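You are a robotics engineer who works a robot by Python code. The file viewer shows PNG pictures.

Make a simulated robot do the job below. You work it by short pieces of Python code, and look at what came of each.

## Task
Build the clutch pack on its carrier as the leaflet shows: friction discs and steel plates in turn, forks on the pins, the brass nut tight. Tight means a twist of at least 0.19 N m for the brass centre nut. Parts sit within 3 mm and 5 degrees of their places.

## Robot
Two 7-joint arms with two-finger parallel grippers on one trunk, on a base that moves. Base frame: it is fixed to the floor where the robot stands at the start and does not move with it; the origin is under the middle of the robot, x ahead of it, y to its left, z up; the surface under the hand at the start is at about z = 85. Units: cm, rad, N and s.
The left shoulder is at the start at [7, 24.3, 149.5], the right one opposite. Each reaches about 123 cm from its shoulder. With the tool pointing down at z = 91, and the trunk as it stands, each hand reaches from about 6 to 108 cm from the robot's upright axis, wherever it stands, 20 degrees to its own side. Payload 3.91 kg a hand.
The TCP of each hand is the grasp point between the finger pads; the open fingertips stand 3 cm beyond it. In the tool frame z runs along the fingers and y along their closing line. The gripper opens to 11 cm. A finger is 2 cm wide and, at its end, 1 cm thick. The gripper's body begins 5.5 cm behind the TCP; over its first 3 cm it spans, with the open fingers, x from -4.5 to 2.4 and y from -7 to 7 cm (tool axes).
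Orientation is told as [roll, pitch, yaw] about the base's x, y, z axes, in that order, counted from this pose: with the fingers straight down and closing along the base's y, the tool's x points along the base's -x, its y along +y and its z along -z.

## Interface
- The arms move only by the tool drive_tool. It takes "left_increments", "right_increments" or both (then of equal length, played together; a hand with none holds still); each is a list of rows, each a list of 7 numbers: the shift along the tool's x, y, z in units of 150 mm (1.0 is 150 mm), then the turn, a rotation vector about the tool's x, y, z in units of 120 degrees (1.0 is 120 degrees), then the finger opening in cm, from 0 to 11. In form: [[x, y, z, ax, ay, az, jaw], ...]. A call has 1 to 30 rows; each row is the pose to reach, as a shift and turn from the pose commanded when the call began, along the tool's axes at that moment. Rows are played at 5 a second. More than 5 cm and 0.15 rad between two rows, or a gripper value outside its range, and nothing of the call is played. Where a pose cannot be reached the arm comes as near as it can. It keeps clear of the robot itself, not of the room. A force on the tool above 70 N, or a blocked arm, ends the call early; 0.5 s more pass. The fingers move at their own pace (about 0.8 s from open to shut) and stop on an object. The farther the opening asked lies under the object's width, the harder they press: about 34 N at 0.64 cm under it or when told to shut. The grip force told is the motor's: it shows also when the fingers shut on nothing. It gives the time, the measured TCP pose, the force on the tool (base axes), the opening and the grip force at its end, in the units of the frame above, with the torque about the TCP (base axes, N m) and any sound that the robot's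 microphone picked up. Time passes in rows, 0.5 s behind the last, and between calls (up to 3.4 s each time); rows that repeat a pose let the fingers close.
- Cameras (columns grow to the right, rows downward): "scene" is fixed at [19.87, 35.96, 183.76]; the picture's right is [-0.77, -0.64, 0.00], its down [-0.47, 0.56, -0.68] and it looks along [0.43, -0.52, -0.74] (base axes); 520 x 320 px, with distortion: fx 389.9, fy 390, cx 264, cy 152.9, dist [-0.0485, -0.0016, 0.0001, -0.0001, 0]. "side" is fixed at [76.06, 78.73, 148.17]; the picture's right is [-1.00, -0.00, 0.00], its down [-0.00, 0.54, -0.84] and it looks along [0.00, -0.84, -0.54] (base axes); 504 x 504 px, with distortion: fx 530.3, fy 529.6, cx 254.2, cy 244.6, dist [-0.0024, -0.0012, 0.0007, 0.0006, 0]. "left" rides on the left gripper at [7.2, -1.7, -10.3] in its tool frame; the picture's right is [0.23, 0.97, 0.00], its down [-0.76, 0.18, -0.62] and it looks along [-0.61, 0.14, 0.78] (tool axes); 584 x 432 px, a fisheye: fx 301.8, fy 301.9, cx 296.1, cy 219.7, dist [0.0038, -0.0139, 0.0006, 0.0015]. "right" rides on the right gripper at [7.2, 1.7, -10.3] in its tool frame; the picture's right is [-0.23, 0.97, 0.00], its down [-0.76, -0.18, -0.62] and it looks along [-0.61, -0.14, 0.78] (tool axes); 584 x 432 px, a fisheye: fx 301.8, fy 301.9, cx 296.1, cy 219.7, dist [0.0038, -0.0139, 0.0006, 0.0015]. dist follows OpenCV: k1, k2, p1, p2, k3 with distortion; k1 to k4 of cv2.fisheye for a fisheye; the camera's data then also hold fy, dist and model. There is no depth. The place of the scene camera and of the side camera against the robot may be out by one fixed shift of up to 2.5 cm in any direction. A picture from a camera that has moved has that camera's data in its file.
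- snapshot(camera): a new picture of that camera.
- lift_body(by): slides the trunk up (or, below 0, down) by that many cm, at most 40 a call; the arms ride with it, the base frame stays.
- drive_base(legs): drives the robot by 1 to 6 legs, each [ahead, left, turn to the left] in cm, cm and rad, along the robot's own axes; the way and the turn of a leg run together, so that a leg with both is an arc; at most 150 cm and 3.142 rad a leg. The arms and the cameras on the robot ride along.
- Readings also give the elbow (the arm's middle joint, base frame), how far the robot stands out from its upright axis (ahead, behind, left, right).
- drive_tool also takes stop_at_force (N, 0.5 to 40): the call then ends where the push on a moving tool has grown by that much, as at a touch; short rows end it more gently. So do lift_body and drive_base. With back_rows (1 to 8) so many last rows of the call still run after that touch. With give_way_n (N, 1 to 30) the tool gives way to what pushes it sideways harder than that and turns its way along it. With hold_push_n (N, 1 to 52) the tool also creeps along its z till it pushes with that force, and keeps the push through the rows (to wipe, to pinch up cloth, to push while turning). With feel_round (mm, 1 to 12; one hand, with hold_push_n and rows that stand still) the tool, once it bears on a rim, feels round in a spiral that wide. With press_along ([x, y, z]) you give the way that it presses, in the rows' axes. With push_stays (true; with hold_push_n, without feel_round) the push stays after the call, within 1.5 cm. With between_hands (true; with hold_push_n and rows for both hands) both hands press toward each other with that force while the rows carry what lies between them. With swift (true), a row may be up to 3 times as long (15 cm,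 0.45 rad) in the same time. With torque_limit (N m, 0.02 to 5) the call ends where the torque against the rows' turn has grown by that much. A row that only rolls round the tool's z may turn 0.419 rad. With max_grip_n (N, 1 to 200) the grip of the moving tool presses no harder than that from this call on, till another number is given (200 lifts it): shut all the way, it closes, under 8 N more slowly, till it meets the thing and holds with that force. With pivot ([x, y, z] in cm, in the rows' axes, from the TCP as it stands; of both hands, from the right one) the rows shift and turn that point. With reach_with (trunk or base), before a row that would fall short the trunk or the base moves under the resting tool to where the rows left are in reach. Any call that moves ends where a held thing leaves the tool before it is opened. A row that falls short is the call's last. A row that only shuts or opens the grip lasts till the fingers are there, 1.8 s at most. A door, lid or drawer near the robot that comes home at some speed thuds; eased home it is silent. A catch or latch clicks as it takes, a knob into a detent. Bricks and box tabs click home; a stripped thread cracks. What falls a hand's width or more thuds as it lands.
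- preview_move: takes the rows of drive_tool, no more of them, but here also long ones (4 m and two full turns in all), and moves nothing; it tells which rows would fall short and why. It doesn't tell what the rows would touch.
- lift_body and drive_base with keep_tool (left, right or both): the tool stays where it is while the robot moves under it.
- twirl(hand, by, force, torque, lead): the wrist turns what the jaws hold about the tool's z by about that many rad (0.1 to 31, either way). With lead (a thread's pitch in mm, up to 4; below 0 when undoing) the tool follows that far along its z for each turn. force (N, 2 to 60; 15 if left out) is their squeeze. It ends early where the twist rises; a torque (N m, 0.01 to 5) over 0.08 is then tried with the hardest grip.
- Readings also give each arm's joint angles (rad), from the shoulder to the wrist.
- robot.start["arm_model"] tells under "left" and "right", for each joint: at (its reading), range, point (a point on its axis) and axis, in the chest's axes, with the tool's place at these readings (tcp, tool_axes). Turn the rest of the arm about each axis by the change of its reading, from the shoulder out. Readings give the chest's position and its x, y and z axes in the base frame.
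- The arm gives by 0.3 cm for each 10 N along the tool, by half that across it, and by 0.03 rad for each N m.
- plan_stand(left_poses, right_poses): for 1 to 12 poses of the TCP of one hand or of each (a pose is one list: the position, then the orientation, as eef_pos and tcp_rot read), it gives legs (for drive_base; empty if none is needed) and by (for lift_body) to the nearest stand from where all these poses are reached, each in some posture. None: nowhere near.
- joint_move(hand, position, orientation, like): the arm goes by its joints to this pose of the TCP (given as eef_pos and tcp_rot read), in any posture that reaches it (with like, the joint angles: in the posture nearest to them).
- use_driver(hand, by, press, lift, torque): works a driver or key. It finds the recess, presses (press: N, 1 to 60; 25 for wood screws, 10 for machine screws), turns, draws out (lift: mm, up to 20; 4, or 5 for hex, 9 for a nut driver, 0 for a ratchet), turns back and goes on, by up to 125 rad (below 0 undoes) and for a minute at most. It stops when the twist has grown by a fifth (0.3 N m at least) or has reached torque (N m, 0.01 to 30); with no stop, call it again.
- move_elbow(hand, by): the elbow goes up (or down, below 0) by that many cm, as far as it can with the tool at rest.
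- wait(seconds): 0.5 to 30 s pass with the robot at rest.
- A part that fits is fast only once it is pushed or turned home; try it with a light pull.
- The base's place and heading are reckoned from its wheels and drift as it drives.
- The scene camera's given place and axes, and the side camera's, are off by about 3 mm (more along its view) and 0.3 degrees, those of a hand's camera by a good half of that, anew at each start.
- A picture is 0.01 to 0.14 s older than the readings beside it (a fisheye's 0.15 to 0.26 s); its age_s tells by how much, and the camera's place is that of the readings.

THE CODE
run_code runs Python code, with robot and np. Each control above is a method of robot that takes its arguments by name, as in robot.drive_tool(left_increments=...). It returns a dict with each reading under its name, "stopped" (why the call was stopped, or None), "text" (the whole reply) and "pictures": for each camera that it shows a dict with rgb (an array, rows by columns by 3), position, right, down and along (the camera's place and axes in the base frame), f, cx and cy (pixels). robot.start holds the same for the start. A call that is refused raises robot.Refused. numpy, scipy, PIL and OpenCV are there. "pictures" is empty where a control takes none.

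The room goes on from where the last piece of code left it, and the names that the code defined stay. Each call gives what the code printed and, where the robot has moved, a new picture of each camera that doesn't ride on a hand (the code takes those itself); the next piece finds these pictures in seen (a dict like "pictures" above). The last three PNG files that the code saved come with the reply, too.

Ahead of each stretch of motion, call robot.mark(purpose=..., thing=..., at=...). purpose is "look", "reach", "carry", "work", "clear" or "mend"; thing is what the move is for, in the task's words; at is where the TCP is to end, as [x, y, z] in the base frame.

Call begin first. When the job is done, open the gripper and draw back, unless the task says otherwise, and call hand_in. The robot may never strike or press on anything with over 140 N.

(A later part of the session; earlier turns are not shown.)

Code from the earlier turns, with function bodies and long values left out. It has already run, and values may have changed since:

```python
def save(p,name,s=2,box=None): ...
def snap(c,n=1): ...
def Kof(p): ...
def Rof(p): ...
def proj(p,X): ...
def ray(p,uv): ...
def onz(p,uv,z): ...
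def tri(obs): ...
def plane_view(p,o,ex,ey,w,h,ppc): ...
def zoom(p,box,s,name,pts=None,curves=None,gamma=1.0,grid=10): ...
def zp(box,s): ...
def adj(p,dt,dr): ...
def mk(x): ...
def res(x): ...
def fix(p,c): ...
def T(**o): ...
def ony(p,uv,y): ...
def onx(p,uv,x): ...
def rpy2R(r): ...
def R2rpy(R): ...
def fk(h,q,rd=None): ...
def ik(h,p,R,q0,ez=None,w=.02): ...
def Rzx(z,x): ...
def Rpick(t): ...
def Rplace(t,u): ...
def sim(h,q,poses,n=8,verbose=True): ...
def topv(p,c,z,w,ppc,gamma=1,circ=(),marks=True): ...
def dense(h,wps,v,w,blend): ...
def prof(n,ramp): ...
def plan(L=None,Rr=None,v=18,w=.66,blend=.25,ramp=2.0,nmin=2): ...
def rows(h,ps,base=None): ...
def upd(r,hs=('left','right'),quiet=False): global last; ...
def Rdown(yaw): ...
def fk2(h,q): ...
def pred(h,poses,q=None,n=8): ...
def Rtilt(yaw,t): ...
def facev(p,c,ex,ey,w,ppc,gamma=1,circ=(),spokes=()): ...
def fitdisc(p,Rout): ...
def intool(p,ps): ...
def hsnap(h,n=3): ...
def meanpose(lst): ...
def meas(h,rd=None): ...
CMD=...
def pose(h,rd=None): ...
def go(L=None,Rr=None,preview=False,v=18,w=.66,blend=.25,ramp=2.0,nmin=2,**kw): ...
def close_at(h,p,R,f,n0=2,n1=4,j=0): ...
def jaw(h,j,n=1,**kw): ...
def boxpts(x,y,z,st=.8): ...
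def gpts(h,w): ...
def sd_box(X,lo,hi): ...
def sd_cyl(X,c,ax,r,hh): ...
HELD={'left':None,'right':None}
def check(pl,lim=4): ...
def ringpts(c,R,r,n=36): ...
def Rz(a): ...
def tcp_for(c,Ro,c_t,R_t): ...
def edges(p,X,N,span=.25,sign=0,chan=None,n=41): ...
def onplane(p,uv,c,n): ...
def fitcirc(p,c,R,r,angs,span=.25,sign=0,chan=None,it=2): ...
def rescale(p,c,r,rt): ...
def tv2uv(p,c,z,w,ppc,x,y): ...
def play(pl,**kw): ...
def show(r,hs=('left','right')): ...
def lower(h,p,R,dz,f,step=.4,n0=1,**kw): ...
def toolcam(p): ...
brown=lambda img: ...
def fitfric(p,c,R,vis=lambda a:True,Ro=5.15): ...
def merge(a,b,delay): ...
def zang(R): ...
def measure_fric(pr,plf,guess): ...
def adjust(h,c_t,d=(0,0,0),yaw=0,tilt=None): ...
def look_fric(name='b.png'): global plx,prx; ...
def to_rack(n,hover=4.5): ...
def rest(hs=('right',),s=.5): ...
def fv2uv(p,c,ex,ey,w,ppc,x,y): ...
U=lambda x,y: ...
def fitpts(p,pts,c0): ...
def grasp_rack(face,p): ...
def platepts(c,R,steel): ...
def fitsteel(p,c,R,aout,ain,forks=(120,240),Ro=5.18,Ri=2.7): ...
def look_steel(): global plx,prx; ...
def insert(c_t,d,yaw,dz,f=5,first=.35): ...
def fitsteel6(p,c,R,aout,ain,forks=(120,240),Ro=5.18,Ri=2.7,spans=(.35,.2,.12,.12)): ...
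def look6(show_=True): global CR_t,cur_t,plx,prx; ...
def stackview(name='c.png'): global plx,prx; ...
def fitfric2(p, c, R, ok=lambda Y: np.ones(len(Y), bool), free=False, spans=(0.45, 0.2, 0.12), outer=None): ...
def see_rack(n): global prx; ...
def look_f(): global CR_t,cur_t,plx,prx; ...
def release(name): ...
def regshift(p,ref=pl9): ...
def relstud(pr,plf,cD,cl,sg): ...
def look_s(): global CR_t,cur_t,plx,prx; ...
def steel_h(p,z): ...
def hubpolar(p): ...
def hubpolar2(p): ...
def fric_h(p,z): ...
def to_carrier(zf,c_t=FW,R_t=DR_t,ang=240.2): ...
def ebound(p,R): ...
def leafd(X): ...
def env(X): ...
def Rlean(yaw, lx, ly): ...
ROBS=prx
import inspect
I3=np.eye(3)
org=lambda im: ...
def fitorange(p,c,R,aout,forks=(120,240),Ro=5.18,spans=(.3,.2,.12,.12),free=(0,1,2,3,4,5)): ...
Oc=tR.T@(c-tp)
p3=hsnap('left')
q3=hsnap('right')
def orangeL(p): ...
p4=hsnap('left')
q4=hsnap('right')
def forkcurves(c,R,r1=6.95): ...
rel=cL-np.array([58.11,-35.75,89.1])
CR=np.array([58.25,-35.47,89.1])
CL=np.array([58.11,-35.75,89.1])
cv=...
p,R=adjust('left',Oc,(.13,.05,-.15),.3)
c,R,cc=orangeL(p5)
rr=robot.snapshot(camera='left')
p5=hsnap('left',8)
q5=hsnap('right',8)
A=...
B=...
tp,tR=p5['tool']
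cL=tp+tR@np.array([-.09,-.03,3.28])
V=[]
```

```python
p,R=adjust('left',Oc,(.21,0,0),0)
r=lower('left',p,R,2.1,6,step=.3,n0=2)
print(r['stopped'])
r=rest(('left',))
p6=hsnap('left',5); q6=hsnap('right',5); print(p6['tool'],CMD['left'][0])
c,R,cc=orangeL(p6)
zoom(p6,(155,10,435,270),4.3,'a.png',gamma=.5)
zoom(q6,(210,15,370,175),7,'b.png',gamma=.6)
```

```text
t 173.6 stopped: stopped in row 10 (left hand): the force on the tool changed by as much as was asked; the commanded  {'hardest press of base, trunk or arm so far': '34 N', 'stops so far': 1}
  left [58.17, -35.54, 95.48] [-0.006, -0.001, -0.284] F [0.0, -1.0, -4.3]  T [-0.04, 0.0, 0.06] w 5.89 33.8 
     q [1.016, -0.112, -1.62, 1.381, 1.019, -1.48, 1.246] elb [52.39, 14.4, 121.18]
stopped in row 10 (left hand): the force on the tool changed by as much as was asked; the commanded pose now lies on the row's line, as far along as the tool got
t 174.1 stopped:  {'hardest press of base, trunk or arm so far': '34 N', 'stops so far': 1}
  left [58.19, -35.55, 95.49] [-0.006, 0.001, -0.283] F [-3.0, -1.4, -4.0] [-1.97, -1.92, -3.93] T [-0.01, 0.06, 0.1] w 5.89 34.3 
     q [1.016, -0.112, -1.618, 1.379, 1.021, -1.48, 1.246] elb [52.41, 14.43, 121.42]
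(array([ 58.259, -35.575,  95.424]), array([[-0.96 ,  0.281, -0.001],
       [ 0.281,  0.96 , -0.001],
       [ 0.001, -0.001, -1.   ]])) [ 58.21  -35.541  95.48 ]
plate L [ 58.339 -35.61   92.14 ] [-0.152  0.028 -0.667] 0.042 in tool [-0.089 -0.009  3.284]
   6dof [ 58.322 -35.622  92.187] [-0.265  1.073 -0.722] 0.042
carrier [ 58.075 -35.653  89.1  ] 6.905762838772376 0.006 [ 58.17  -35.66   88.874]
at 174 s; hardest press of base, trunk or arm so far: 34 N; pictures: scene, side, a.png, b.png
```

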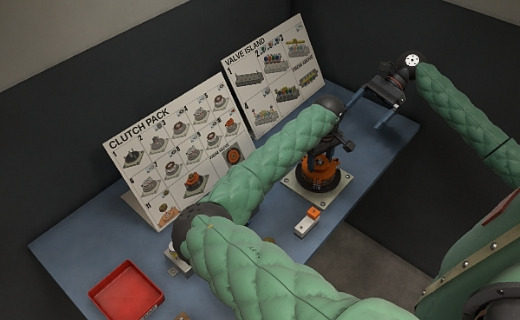

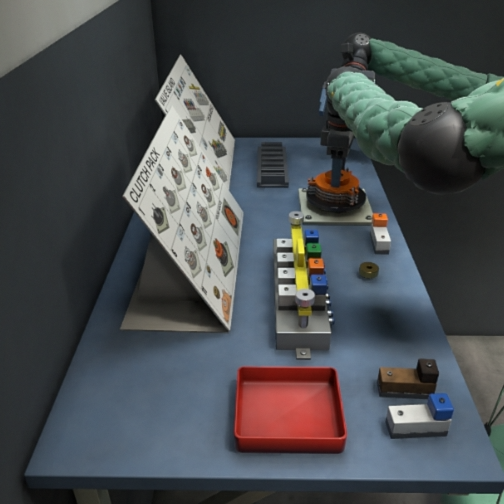

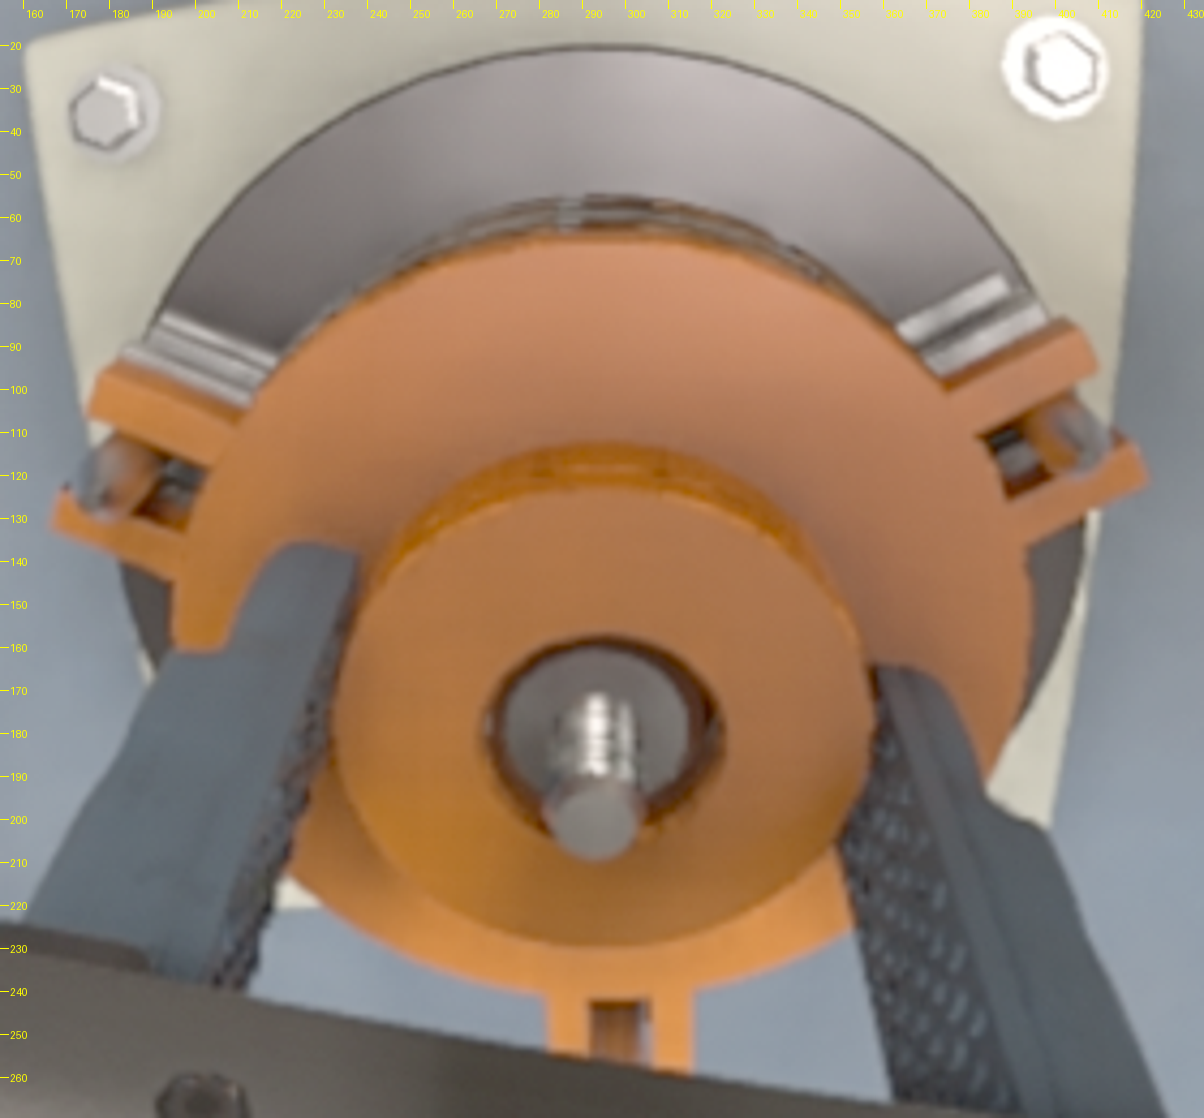

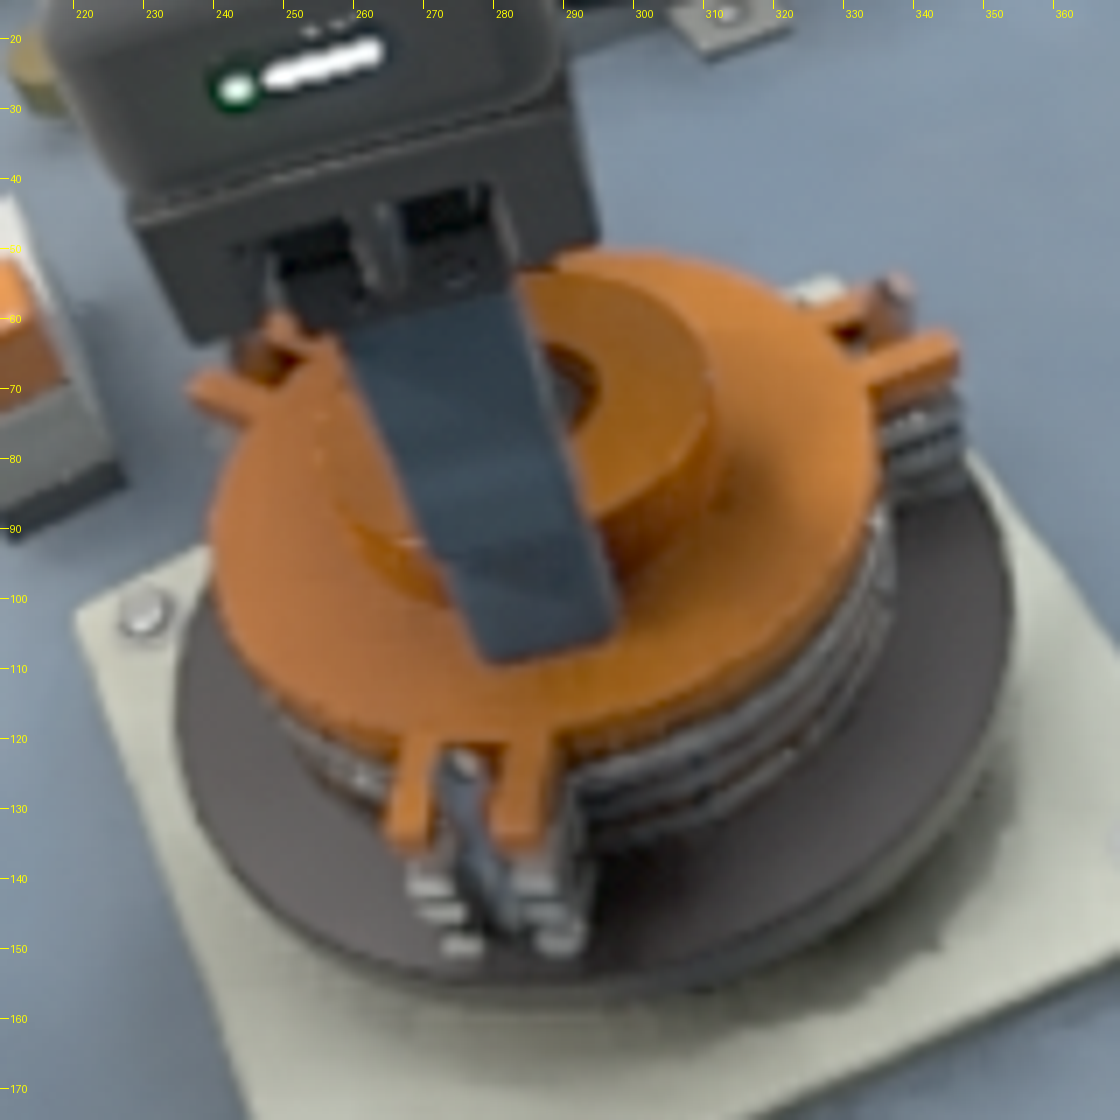

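```python
am=robot.start['arm_model']['left']; print(am if not isinstance(am,dict) else {k:(v if k!='joints' else [j['range'] for j in v]) for k,v in am.items()})
NUT=np.array([54.9,-7.55,87.2])
zoom(p3,(535,60,584,135),10,'a.png',gamma=.6,curves=[ringpts(NUT,I3,1.87)])
pd=fix(snap('side',6),'side'); zoom(pd,(345,250,395,295),18,'b.png',gamma=.6,curves=[ringpts(NUT,I3,1.87)])
zoom(p6,(262,150,328,215),14,'c.png',gamma=.7)
```

```text
{'at': [1.13848, 0.44733, -1.17199, 1.70641, 1.19712, -1.80258, 1.13499], 'range': [[-1.15192, 2.96706], [-0.40143, 2.56563], [-2.56563, 2.56563], [0.03491, 2.51327], [-2.86234, 2.86234], [-2.00713, 2.00713], [-3.00197, 3.00197]], 'point': [[5.72, 16.13, 0.07], [5.72, 24.79, 0.04], [19.06, 31.79, -6.0], [52.11, 45.03, -19.38], [61.9, 32.13, -16.8], [75.72, 2.22, -8.6], [75.81, 2.19, -14.1]], 'axis': [[0.0, -1.0, 0.0036], [0.4113, 0.0033, 0.9115], [-0.8218, -0.4312, 0.3723], [-0.2259, -0.3533, -0.9078], [-0.4071, 0.8809, -0.2415], [-0.9064, -0.4222, -0.0122], [-0.0163, 0.006, 0.9998]], 'slides': [False, False, False, False, False, False, False], 'tcp': [76.03, 2.11, -27.6], 'tool_axes': [[-0.9999, -0.0001, -0.0163], [-0.0001, 1.0, -0.006], [0.0163, -0.006, -0.9998]]}
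at 174 s; hardest press of base, trunk or arm so far: 34 N; pictures: a.png, b.png, c.png
```

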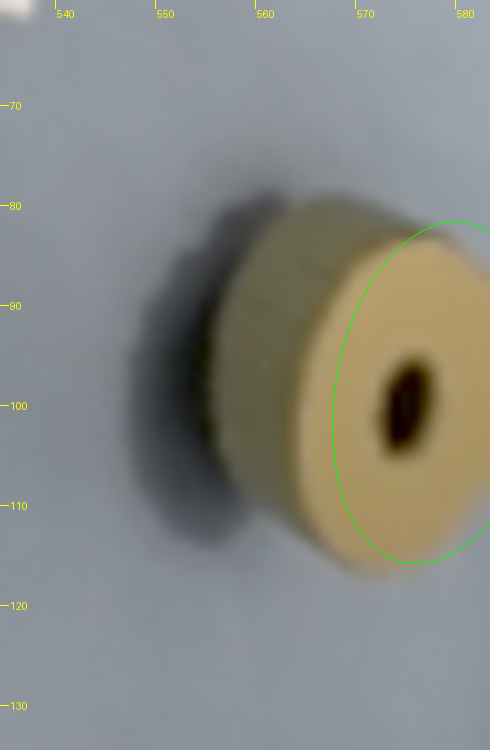

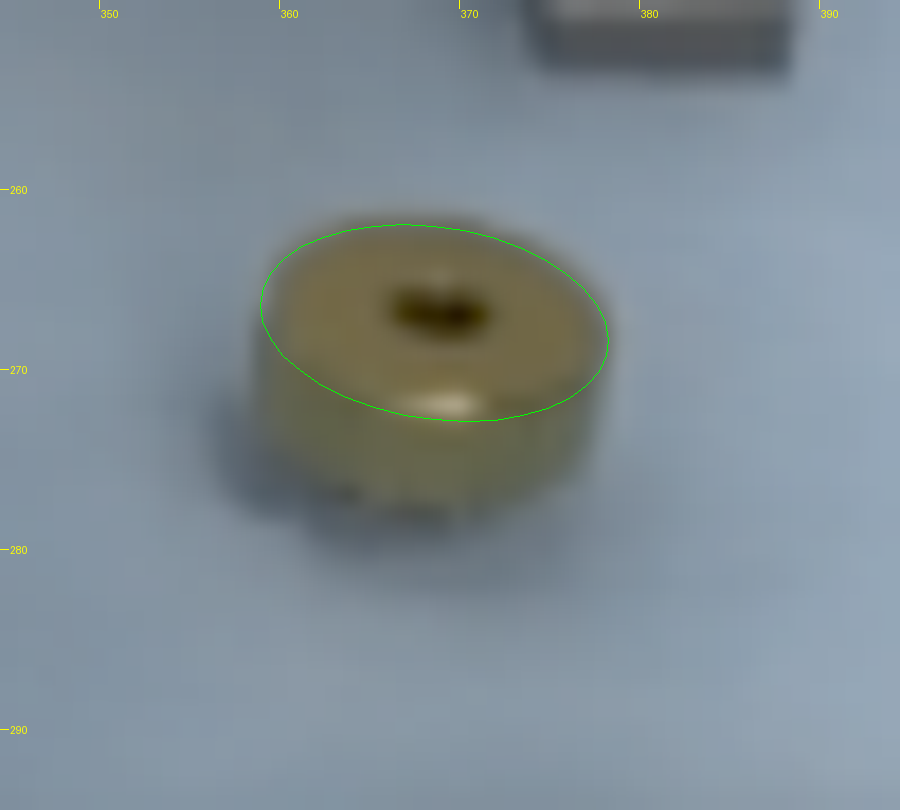

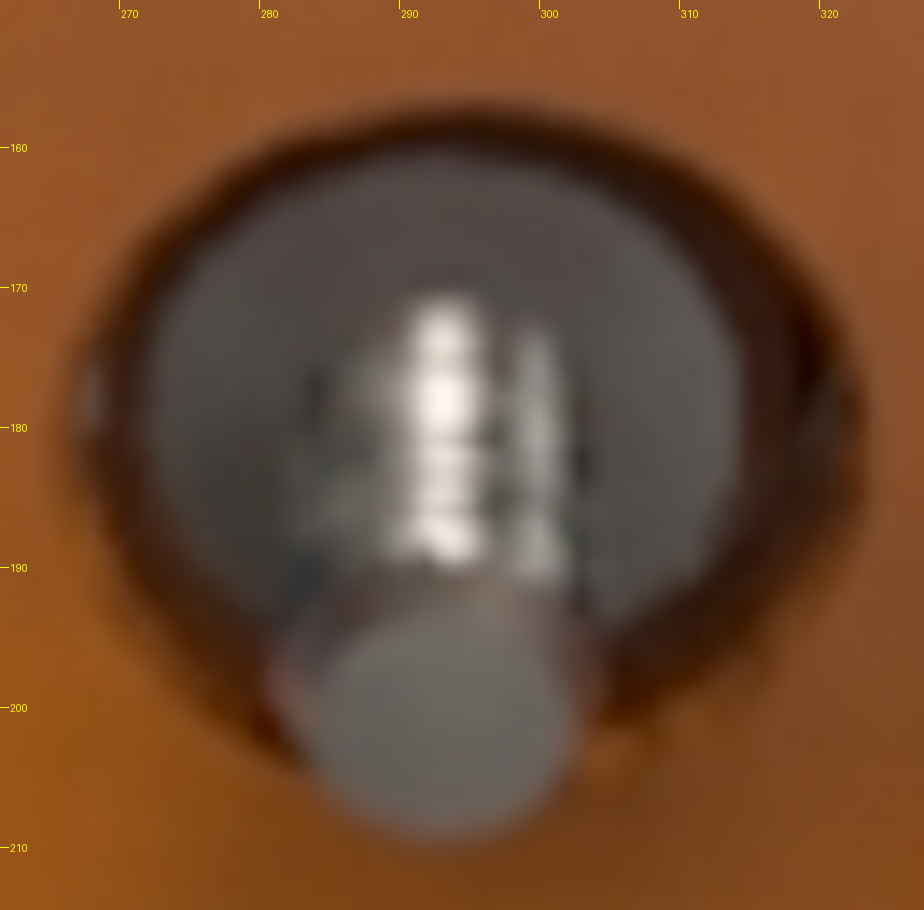

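```python
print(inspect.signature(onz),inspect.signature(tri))
for z in (86.8,87.0,87.2): print(onplane(p3,np.array([[575.2,100.3]]),np.array([0,0,z]),np.array([0,0,1.])),onplane(pd,np.array([[368.7,266.9]]),np.array([0,0,z]),np.array([0,0,1.])))
HELD['left']=None
Pp,Rp=CMD['left']; Pd=Pp+[-.05,-.05,-.25]
Rn=Rdown(-16); Hn=np.array([54.9,-7.9,92.6])
robot.mark(purpose='clear',thing='orange pressure plate',at=(Pd+[0,0,5]).tolist())
r=play({'left':[(Pd,Rp,0),(Pd,Rp,7.2),(Pd,Rp,7.2)]})
q7=hsnap('right',5); zoom(q7,(210,15,370,175),7,'b.png',gamma=.6)
p7=hsnap('left',5); zoom(p7,(155,10,435,270),4.3,'a.png',gamma=.5)
pl=plan(L=[(Pd+[0,0,6.5],Rp,7.2),([55.3,-11,100],Rn,6),(Hn+[0,0,3],Rn,5.6),(Hn,Rn,5.5)],v=17,ramp=3); print(len(pl['left'])); check(pl,5)
print(np.array([x[0] for x in pl['left']]))
```

```text
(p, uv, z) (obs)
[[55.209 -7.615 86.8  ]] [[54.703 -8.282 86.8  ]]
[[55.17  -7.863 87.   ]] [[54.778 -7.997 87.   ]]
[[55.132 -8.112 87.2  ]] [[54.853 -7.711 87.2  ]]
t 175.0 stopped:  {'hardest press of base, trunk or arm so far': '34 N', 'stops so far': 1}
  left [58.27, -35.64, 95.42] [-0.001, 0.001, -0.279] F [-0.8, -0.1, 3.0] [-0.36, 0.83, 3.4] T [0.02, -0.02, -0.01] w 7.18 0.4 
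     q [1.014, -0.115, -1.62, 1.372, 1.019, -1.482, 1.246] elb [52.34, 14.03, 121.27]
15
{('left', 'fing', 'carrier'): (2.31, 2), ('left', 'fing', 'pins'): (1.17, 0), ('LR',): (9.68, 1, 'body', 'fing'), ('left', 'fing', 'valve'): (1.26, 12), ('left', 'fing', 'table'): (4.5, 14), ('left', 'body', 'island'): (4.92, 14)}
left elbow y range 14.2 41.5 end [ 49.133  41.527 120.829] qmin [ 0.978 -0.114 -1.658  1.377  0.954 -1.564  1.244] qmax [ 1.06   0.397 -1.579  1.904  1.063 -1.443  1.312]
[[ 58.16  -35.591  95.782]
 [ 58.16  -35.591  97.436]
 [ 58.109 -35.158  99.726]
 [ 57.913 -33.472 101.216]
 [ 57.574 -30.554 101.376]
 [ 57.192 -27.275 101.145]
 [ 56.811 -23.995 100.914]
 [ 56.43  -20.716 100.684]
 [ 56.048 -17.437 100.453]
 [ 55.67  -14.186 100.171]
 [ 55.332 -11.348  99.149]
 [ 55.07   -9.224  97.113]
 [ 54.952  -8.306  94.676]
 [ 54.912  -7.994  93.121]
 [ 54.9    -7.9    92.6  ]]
at 175 s; hardest press of base, trunk or arm so far: 34 N; pictures: scene, side, b.png, a.png
```

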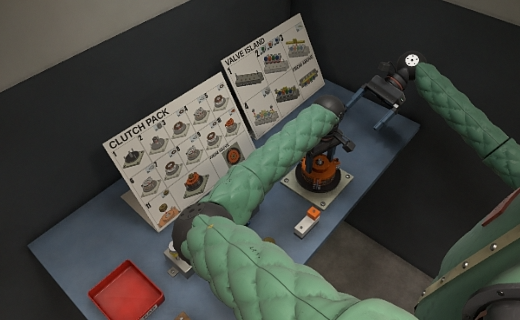

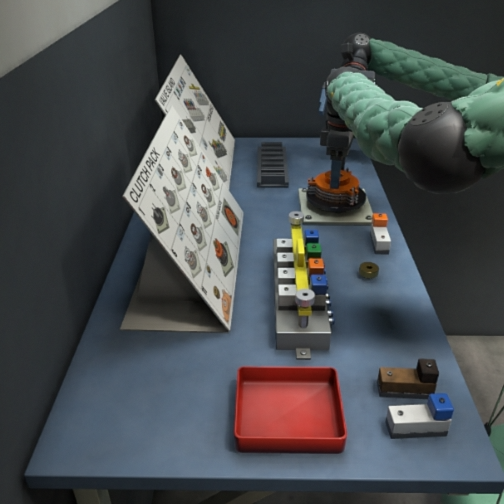

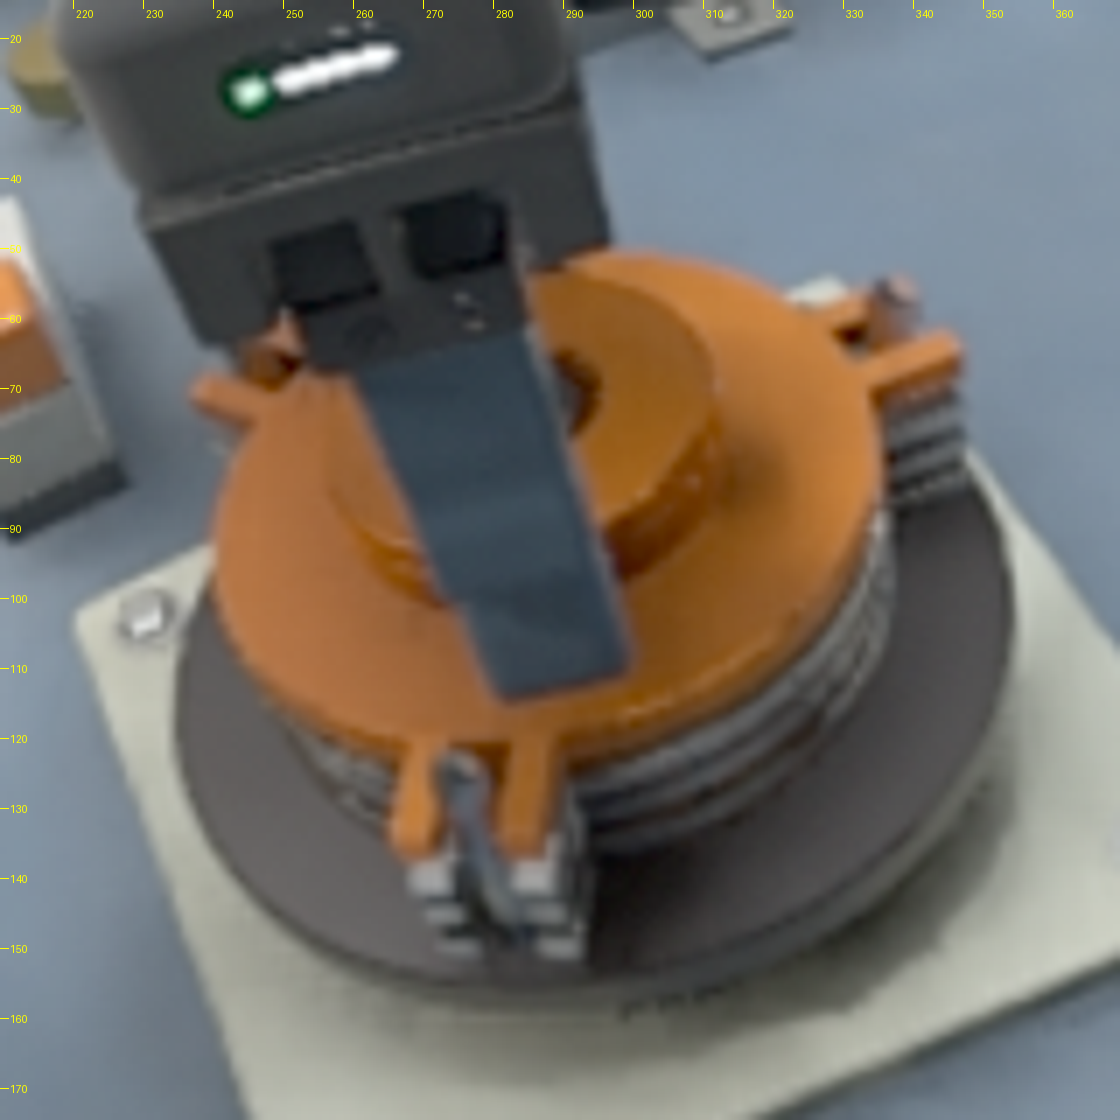

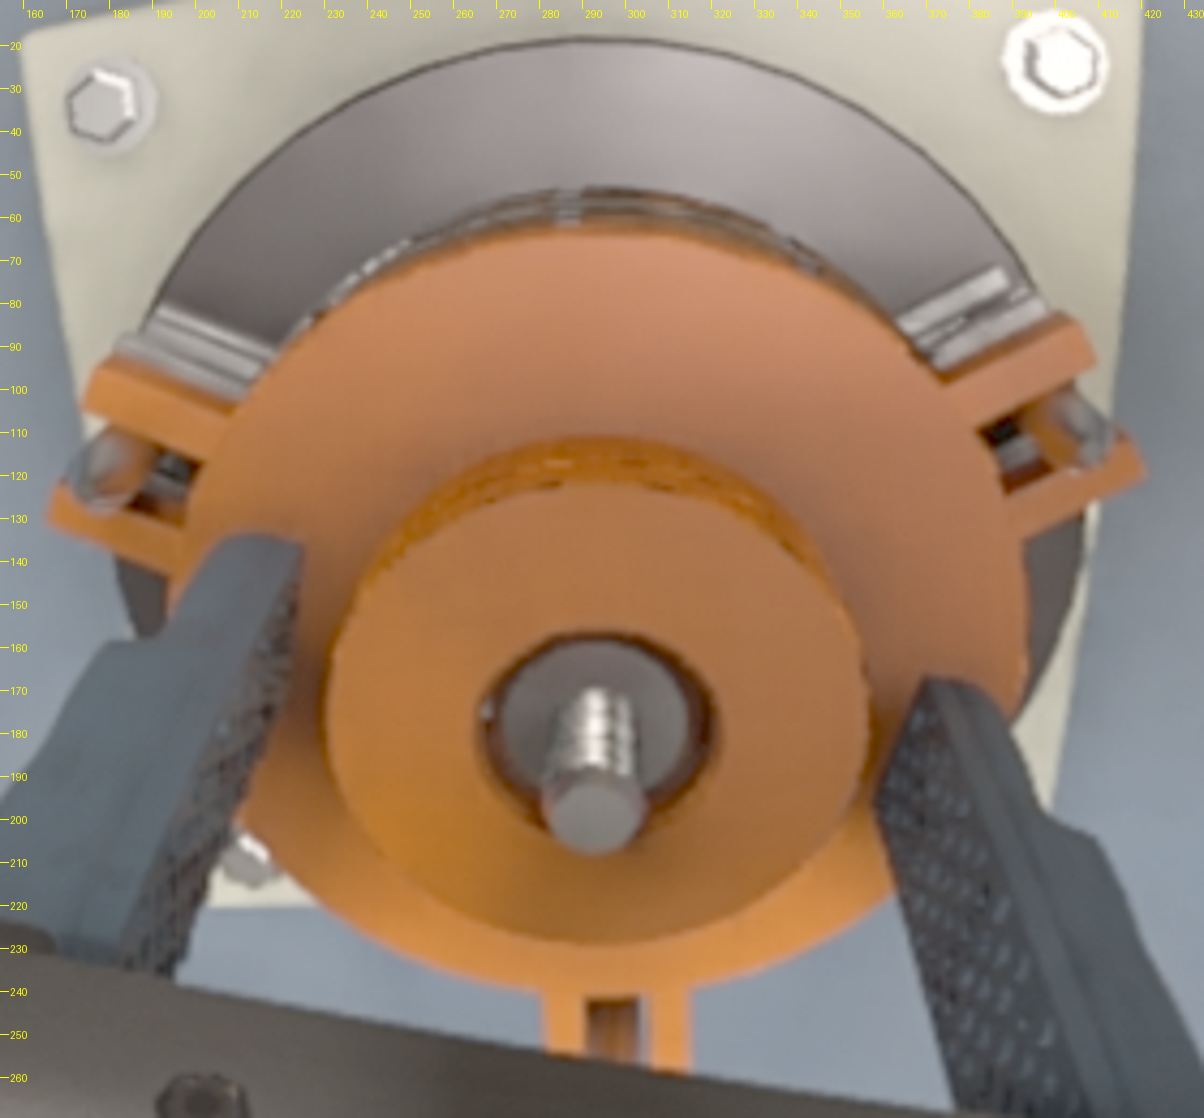

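```python
Hn=np.array([55.0,-7.9,92.4])
pl=plan(L=[(Pd+[0,0,6.5],Rp,7.2),([55.2,-9.5,99.8],Rn,6),(Hn+[0,0,3],Rn,5.6),(Hn,Rn,5.5)],v=17,ramp=3); check(pl,5)
robot.mark(purpose='reach',thing='brass nut',at=[55.0,-7.9,88.8])
r=play(pl); r=rest(('left',))
n1=hsnap('left',5); print(n1['tool']); save(n1,'a.png',2)
q8=hsnap('right',6); zoom(q8,(210,15,370,175),7,'b.png',gamma=.6)
save(topv(n1,Hn[:2],87.05,7,130,.7,(1.87,.5)),'c.png',1)
```

```text
{('left', 'fing', 'carrier'): (2.33, 2), ('left', 'fing', 'pins'): (1.17, 0), ('LR',): (9.68, 1, 'body', 'fing'), ('left', 'fing', 'valve'): (1.43, 14), ('left', 'fing', 'table'): (4.3, 14), ('left', 'body', 'island'): (4.74, 14)}
left elbow y range 14.2 41.5 end [ 49.102  41.491 120.761] qmin [ 0.977 -0.114 -1.658  1.377  0.952 -1.563  1.244] qmax [ 1.061  0.397 -1.579  1.909  1.063 -1.44   1.311]
t 178.5 stopped:  {'hardest press of base, trunk or arm so far': '34 N', 'stops so far': 1}
  left [55.03, -7.96, 92.36] [-0.003, 0.0, -0.281] F [0.8, 0.2, 0.2]  T [0.02, -0.02, -0.01] w 5.61 0.0 
     q [0.969, 0.393, -1.651, 1.855, 0.939, -1.44, 1.246] elb [49.17, 41.58, 120.05]
t 179.0 stopped:  {'hardest press of base, trunk or arm so far': '34 N', 'stops so far': 1}
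  left [55.05, -8.0, 92.37] [-0.003, 0.0, -0.281] F [-0.5, 1.0, 0.7] [-0.23, 0.02, -0.2] T [0.0, 0.0, 0.01] w 5.61 0.0 
     q [0.969, 0.393, -1.651, 1.855, 0.939, -1.44, 1.246] elb [49.17, 41.58, 120.05]
(array([55.047, -7.973, 92.475]), array([[-0.961,  0.277,  0.001],
       [ 0.277,  0.961, -0.001],
       [-0.001, -0.   , -1.   ]]))
at 179 s; hardest press of base, trunk or arm so far: 34 N; pictures: scene, side, a.png, b.png, c.png
```

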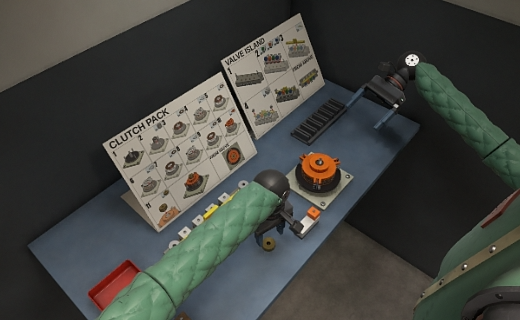

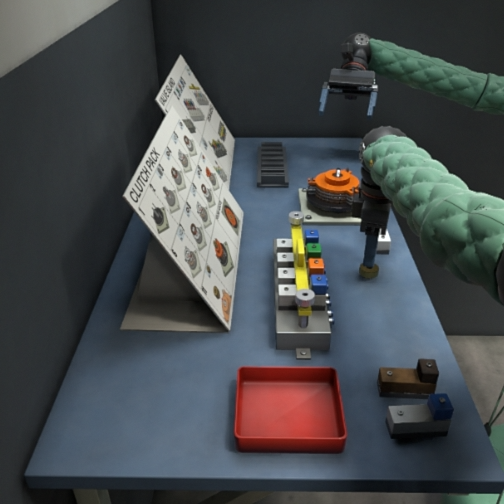

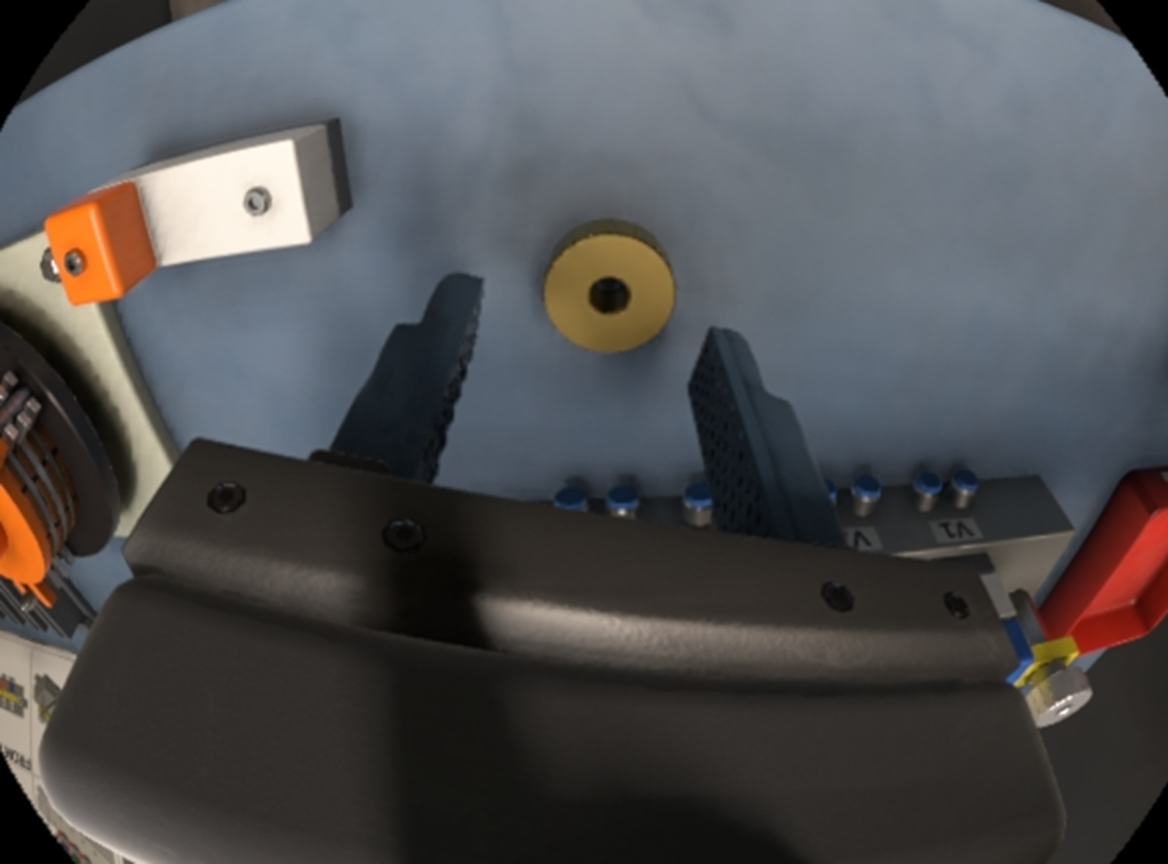

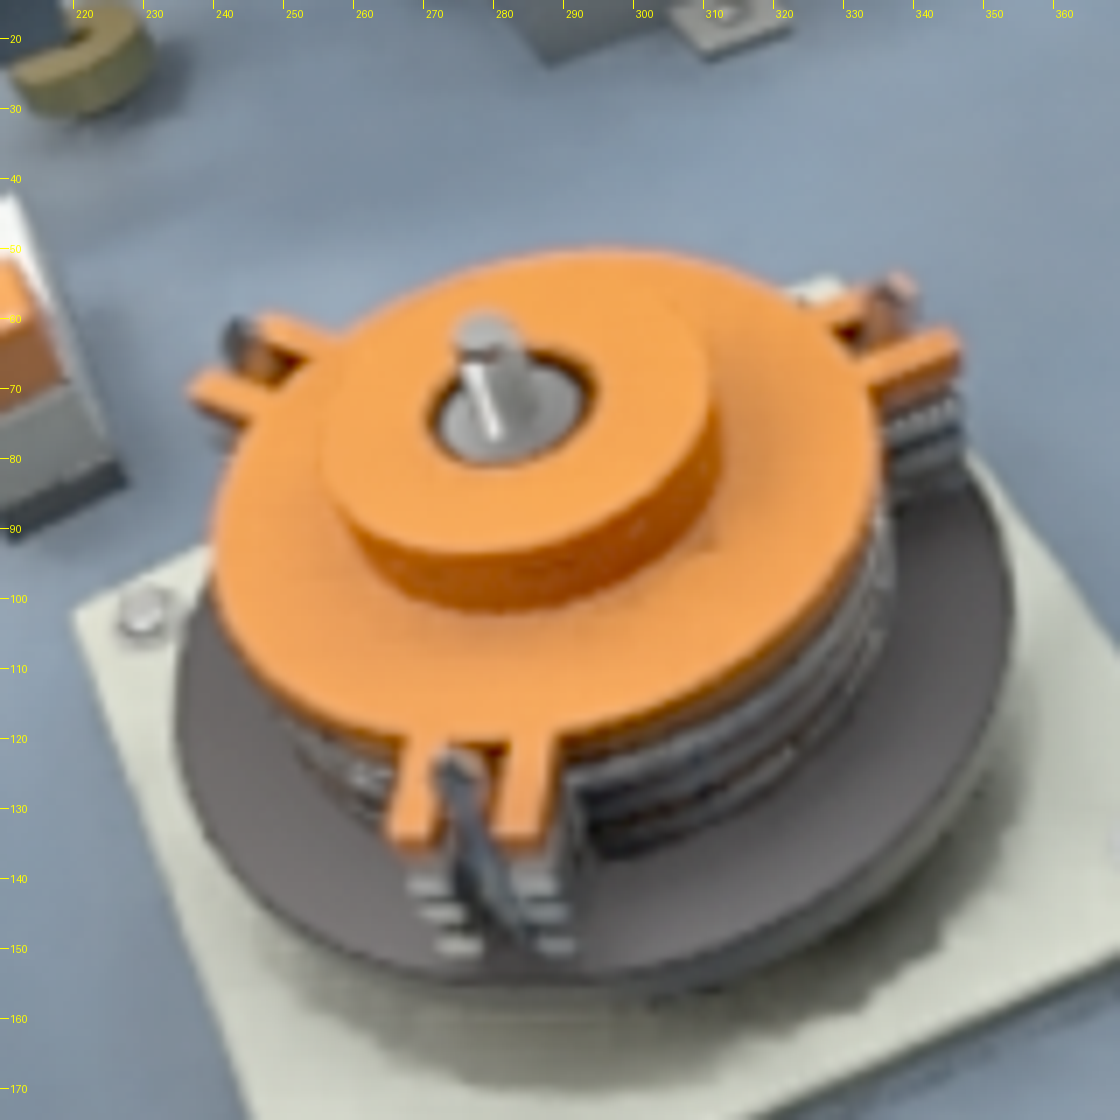

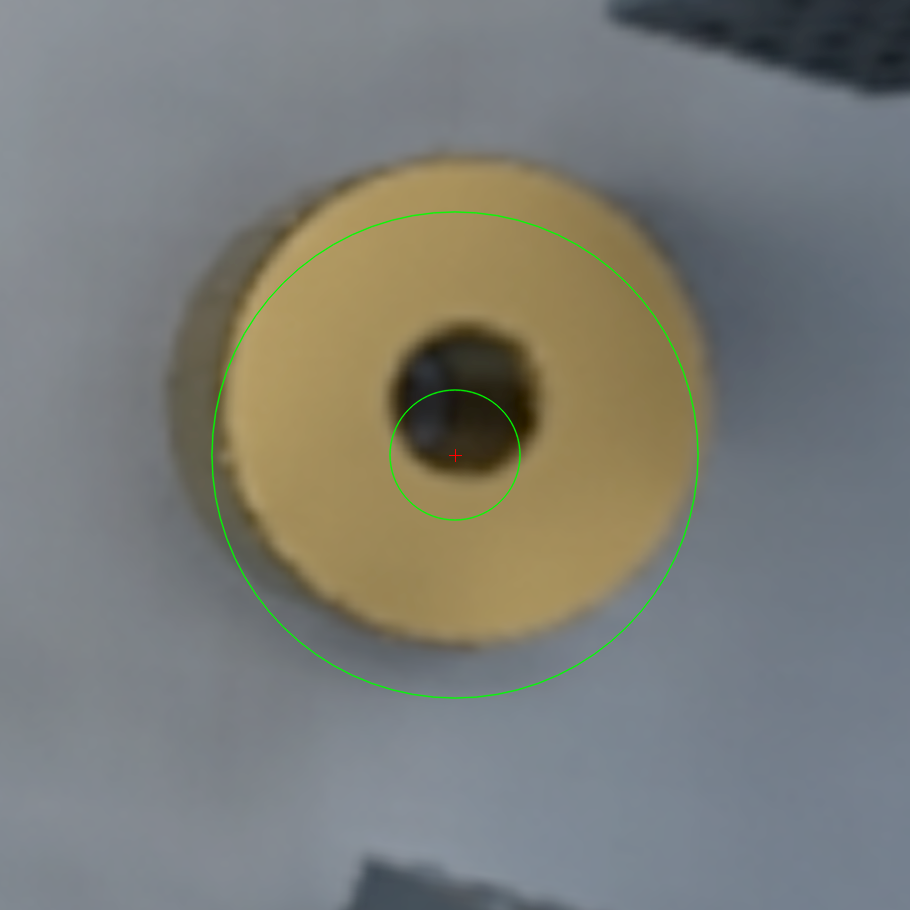

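```python
yel=lambda im:np.sqrt(im[...,0]+1)-np.sqrt(im[...,2]+1)
def nutfit(p,c):
    c1,r1,e1=fitcirc(p,c,I3,.58,np.r_[0:360:8],.25,1,None,3)
    c2,r2,e2=fitcirc(p,c1,I3,1.88,np.r_[-75:76:3,140:221:3],.25,-1,lambda im:np.sqrt(im[...,0]+1),3)
    print('hole',c1,round(r1,3),round(e1,3),'rim',c2,round(r2,3),round(e2,3),'R1.9:',rescale(p,c2,r2,1.9)); return c1,r1,c2,r2
h1=nutfit(n1,[55.2,-7.47,86.8])
d=h1[0]-n1['tool'][0]; Gn=Hn+[d[0],d[1],-3.75]; print(Gn)
r=go(L=[(Gn+[0,0,1.8],Rn,5.3),(Gn,Rn,5.0)],v=6); r=rest(('left',))
n2=hsnap('left',5); print(n2['tool']); h2=nutfit(n2,[55.2,-7.47,86.8])
save(np.hstack([topv(n2,n2['tool'][0][:2],86.8,7,110,.7,(1.9,.58)),np.array(zoom(snap('side',5),(340,235,395,290),14,None,gamma=.6))]),'a.png',1)
q9=hsnap('right',6); zoom(q9,(190,0,250,50),16,'b.png',gamma=.6,curves=[ringpts(h2[0],I3,1.9)])
```

```text
hole [55.202 -7.482 86.8  ] 0.578 0.011 rim [55.201 -7.474 86.8  ] 1.88 0.006 R1.9: [55.28  -7.473 86.629]
[55.155 -7.409 88.65 ]
t 180.6 stopped:  {'hardest press of base, trunk or arm so far': '34 N', 'stops so far': 1}
  left [55.35, -7.6, 88.68] [-0.001, 0.002, -0.279] F [-0.8, -0.2, -0.3]  T [-0.02, 0.01, 0.01] w 5.03 0.1 
     q [0.941, 0.386, -1.674, 1.796, 0.913, -1.393, 1.222] elb [48.41, 41.09, 118.74]
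t 181.1 stopped:  {'hardest press of base, trunk or arm so far': '34 N', 'stops so far': 1}
  left [55.35, -7.61, 88.69] [-0.001, 0.002, -0.279] F [0.5, -1.1, -0.2] [-0.07, -0.06, -0.09] T [-0.02, 0.0, 0.0] w 5.03 0.0 
     q [0.941, 0.386, -1.674, 1.796, 0.913, -1.391, 1.222] elb [48.41, 41.09, 118.74]
(array([55.335, -7.673, 88.422]), array([[-0.961,  0.277, -0.002],
       [ 0.277,  0.961,  0.001],
       [ 0.002,  0.   , -1.   ]]))
hole [55.067 -7.525 86.8  ] 0.53 0.018 rim [55.153 -7.552 86.8  ] 1.86 0.009 R1.9: [55.303 -7.558 86.546]
at 181 s; hardest press of base, trunk or arm so far: 34 N; pictures: scene, side, a.png, b.png
```

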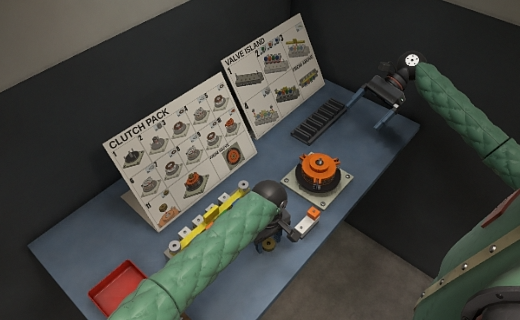

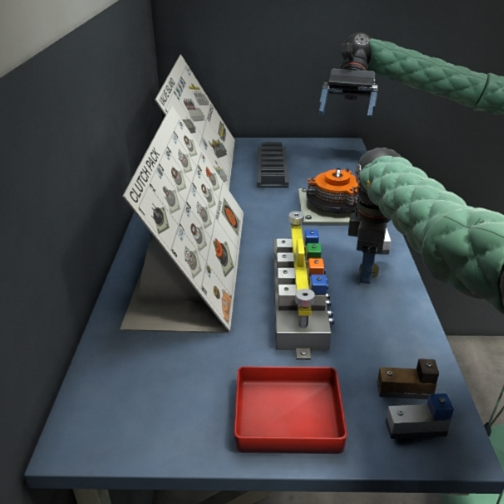

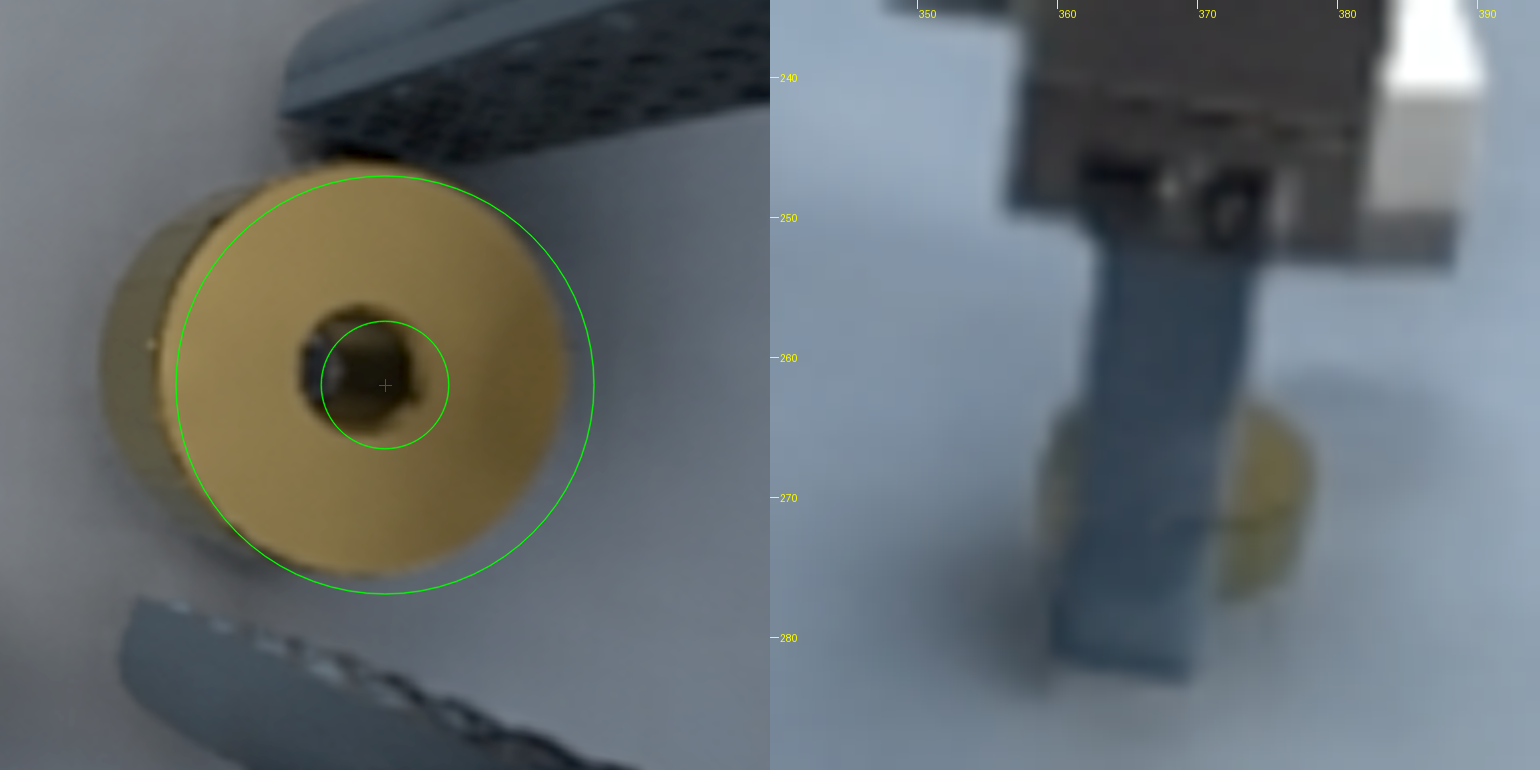

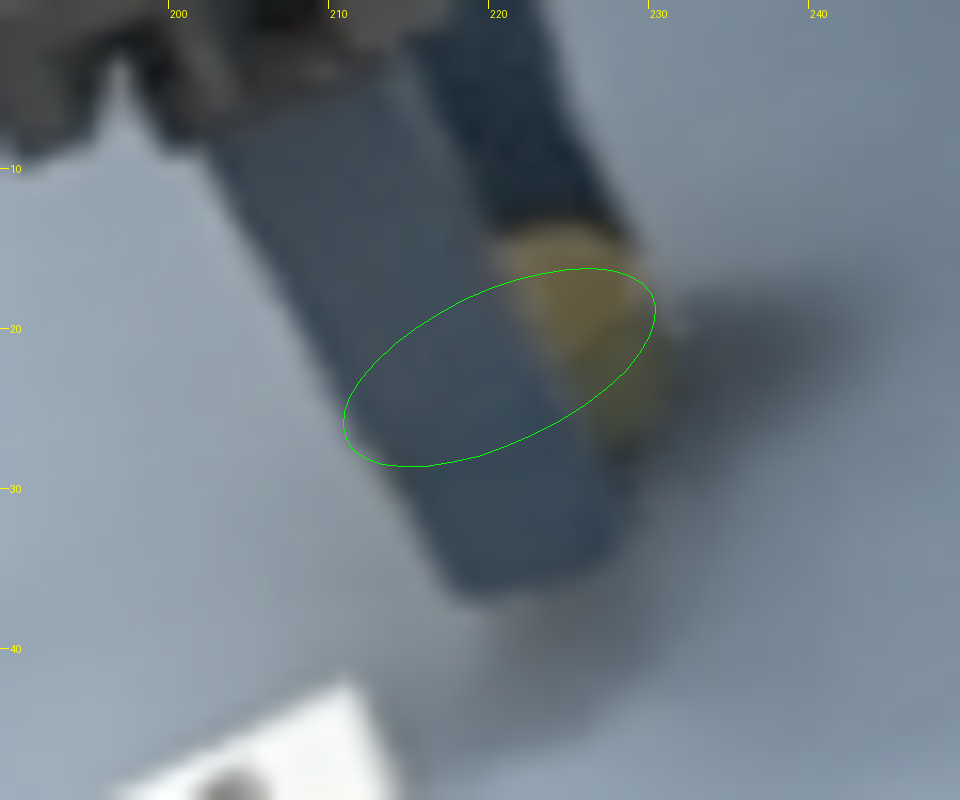

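```python
Gn2=Gn+[-.04,.09,0]
r=close_at('left',Gn2,Rn,25,n0=1,n1=4)
n3=hsnap('left',5); print(n3['tool']); h3=nutfit(n3,n3['tool'][0]-[0,0,1.85])
tp,tR=n3['tool']; Nc=tR.T@(rescale(n3,h3[2],h3[3],1.9)-tp); print(Nc)
save(topv(n3,tp[:2],tp[2]-Nc[2],7,130,.7,(1.9,.58)),'a.png',1)
```

```text
t 182.7 stopped:  {'hardest press of base, trunk or arm so far': '34 N', 'stops so far': 1}
  left [55.29, -7.51, 88.6] [-0.002, 0.0, -0.279] F [-0.6, 0.0, 1.5] [-0.91, 0.29, 1.27] T [0.01, 0.04, 0.0] w 3.73 20.3 
     q [0.941, 0.389, -1.674, 1.799, 0.911, -1.389, 1.222] elb [48.19, 41.38, 119.06]
(array([55.292, -7.448, 88.531]), array([[-0.961,  0.276, -0.003],
       [ 0.276,  0.961, -0.001],
       [ 0.002, -0.002, -1.   ]]))
hole [55.331 -7.444 86.681] 0.586 0.011 rim [55.329 -7.422 86.681] 1.878 0.013 R1.9: [55.415 -7.426 86.537]
[-0.116  0.059  1.994]
at 183 s; hardest press of base, trunk or arm so far: 34 N; pictures: scene, side, a.png
```

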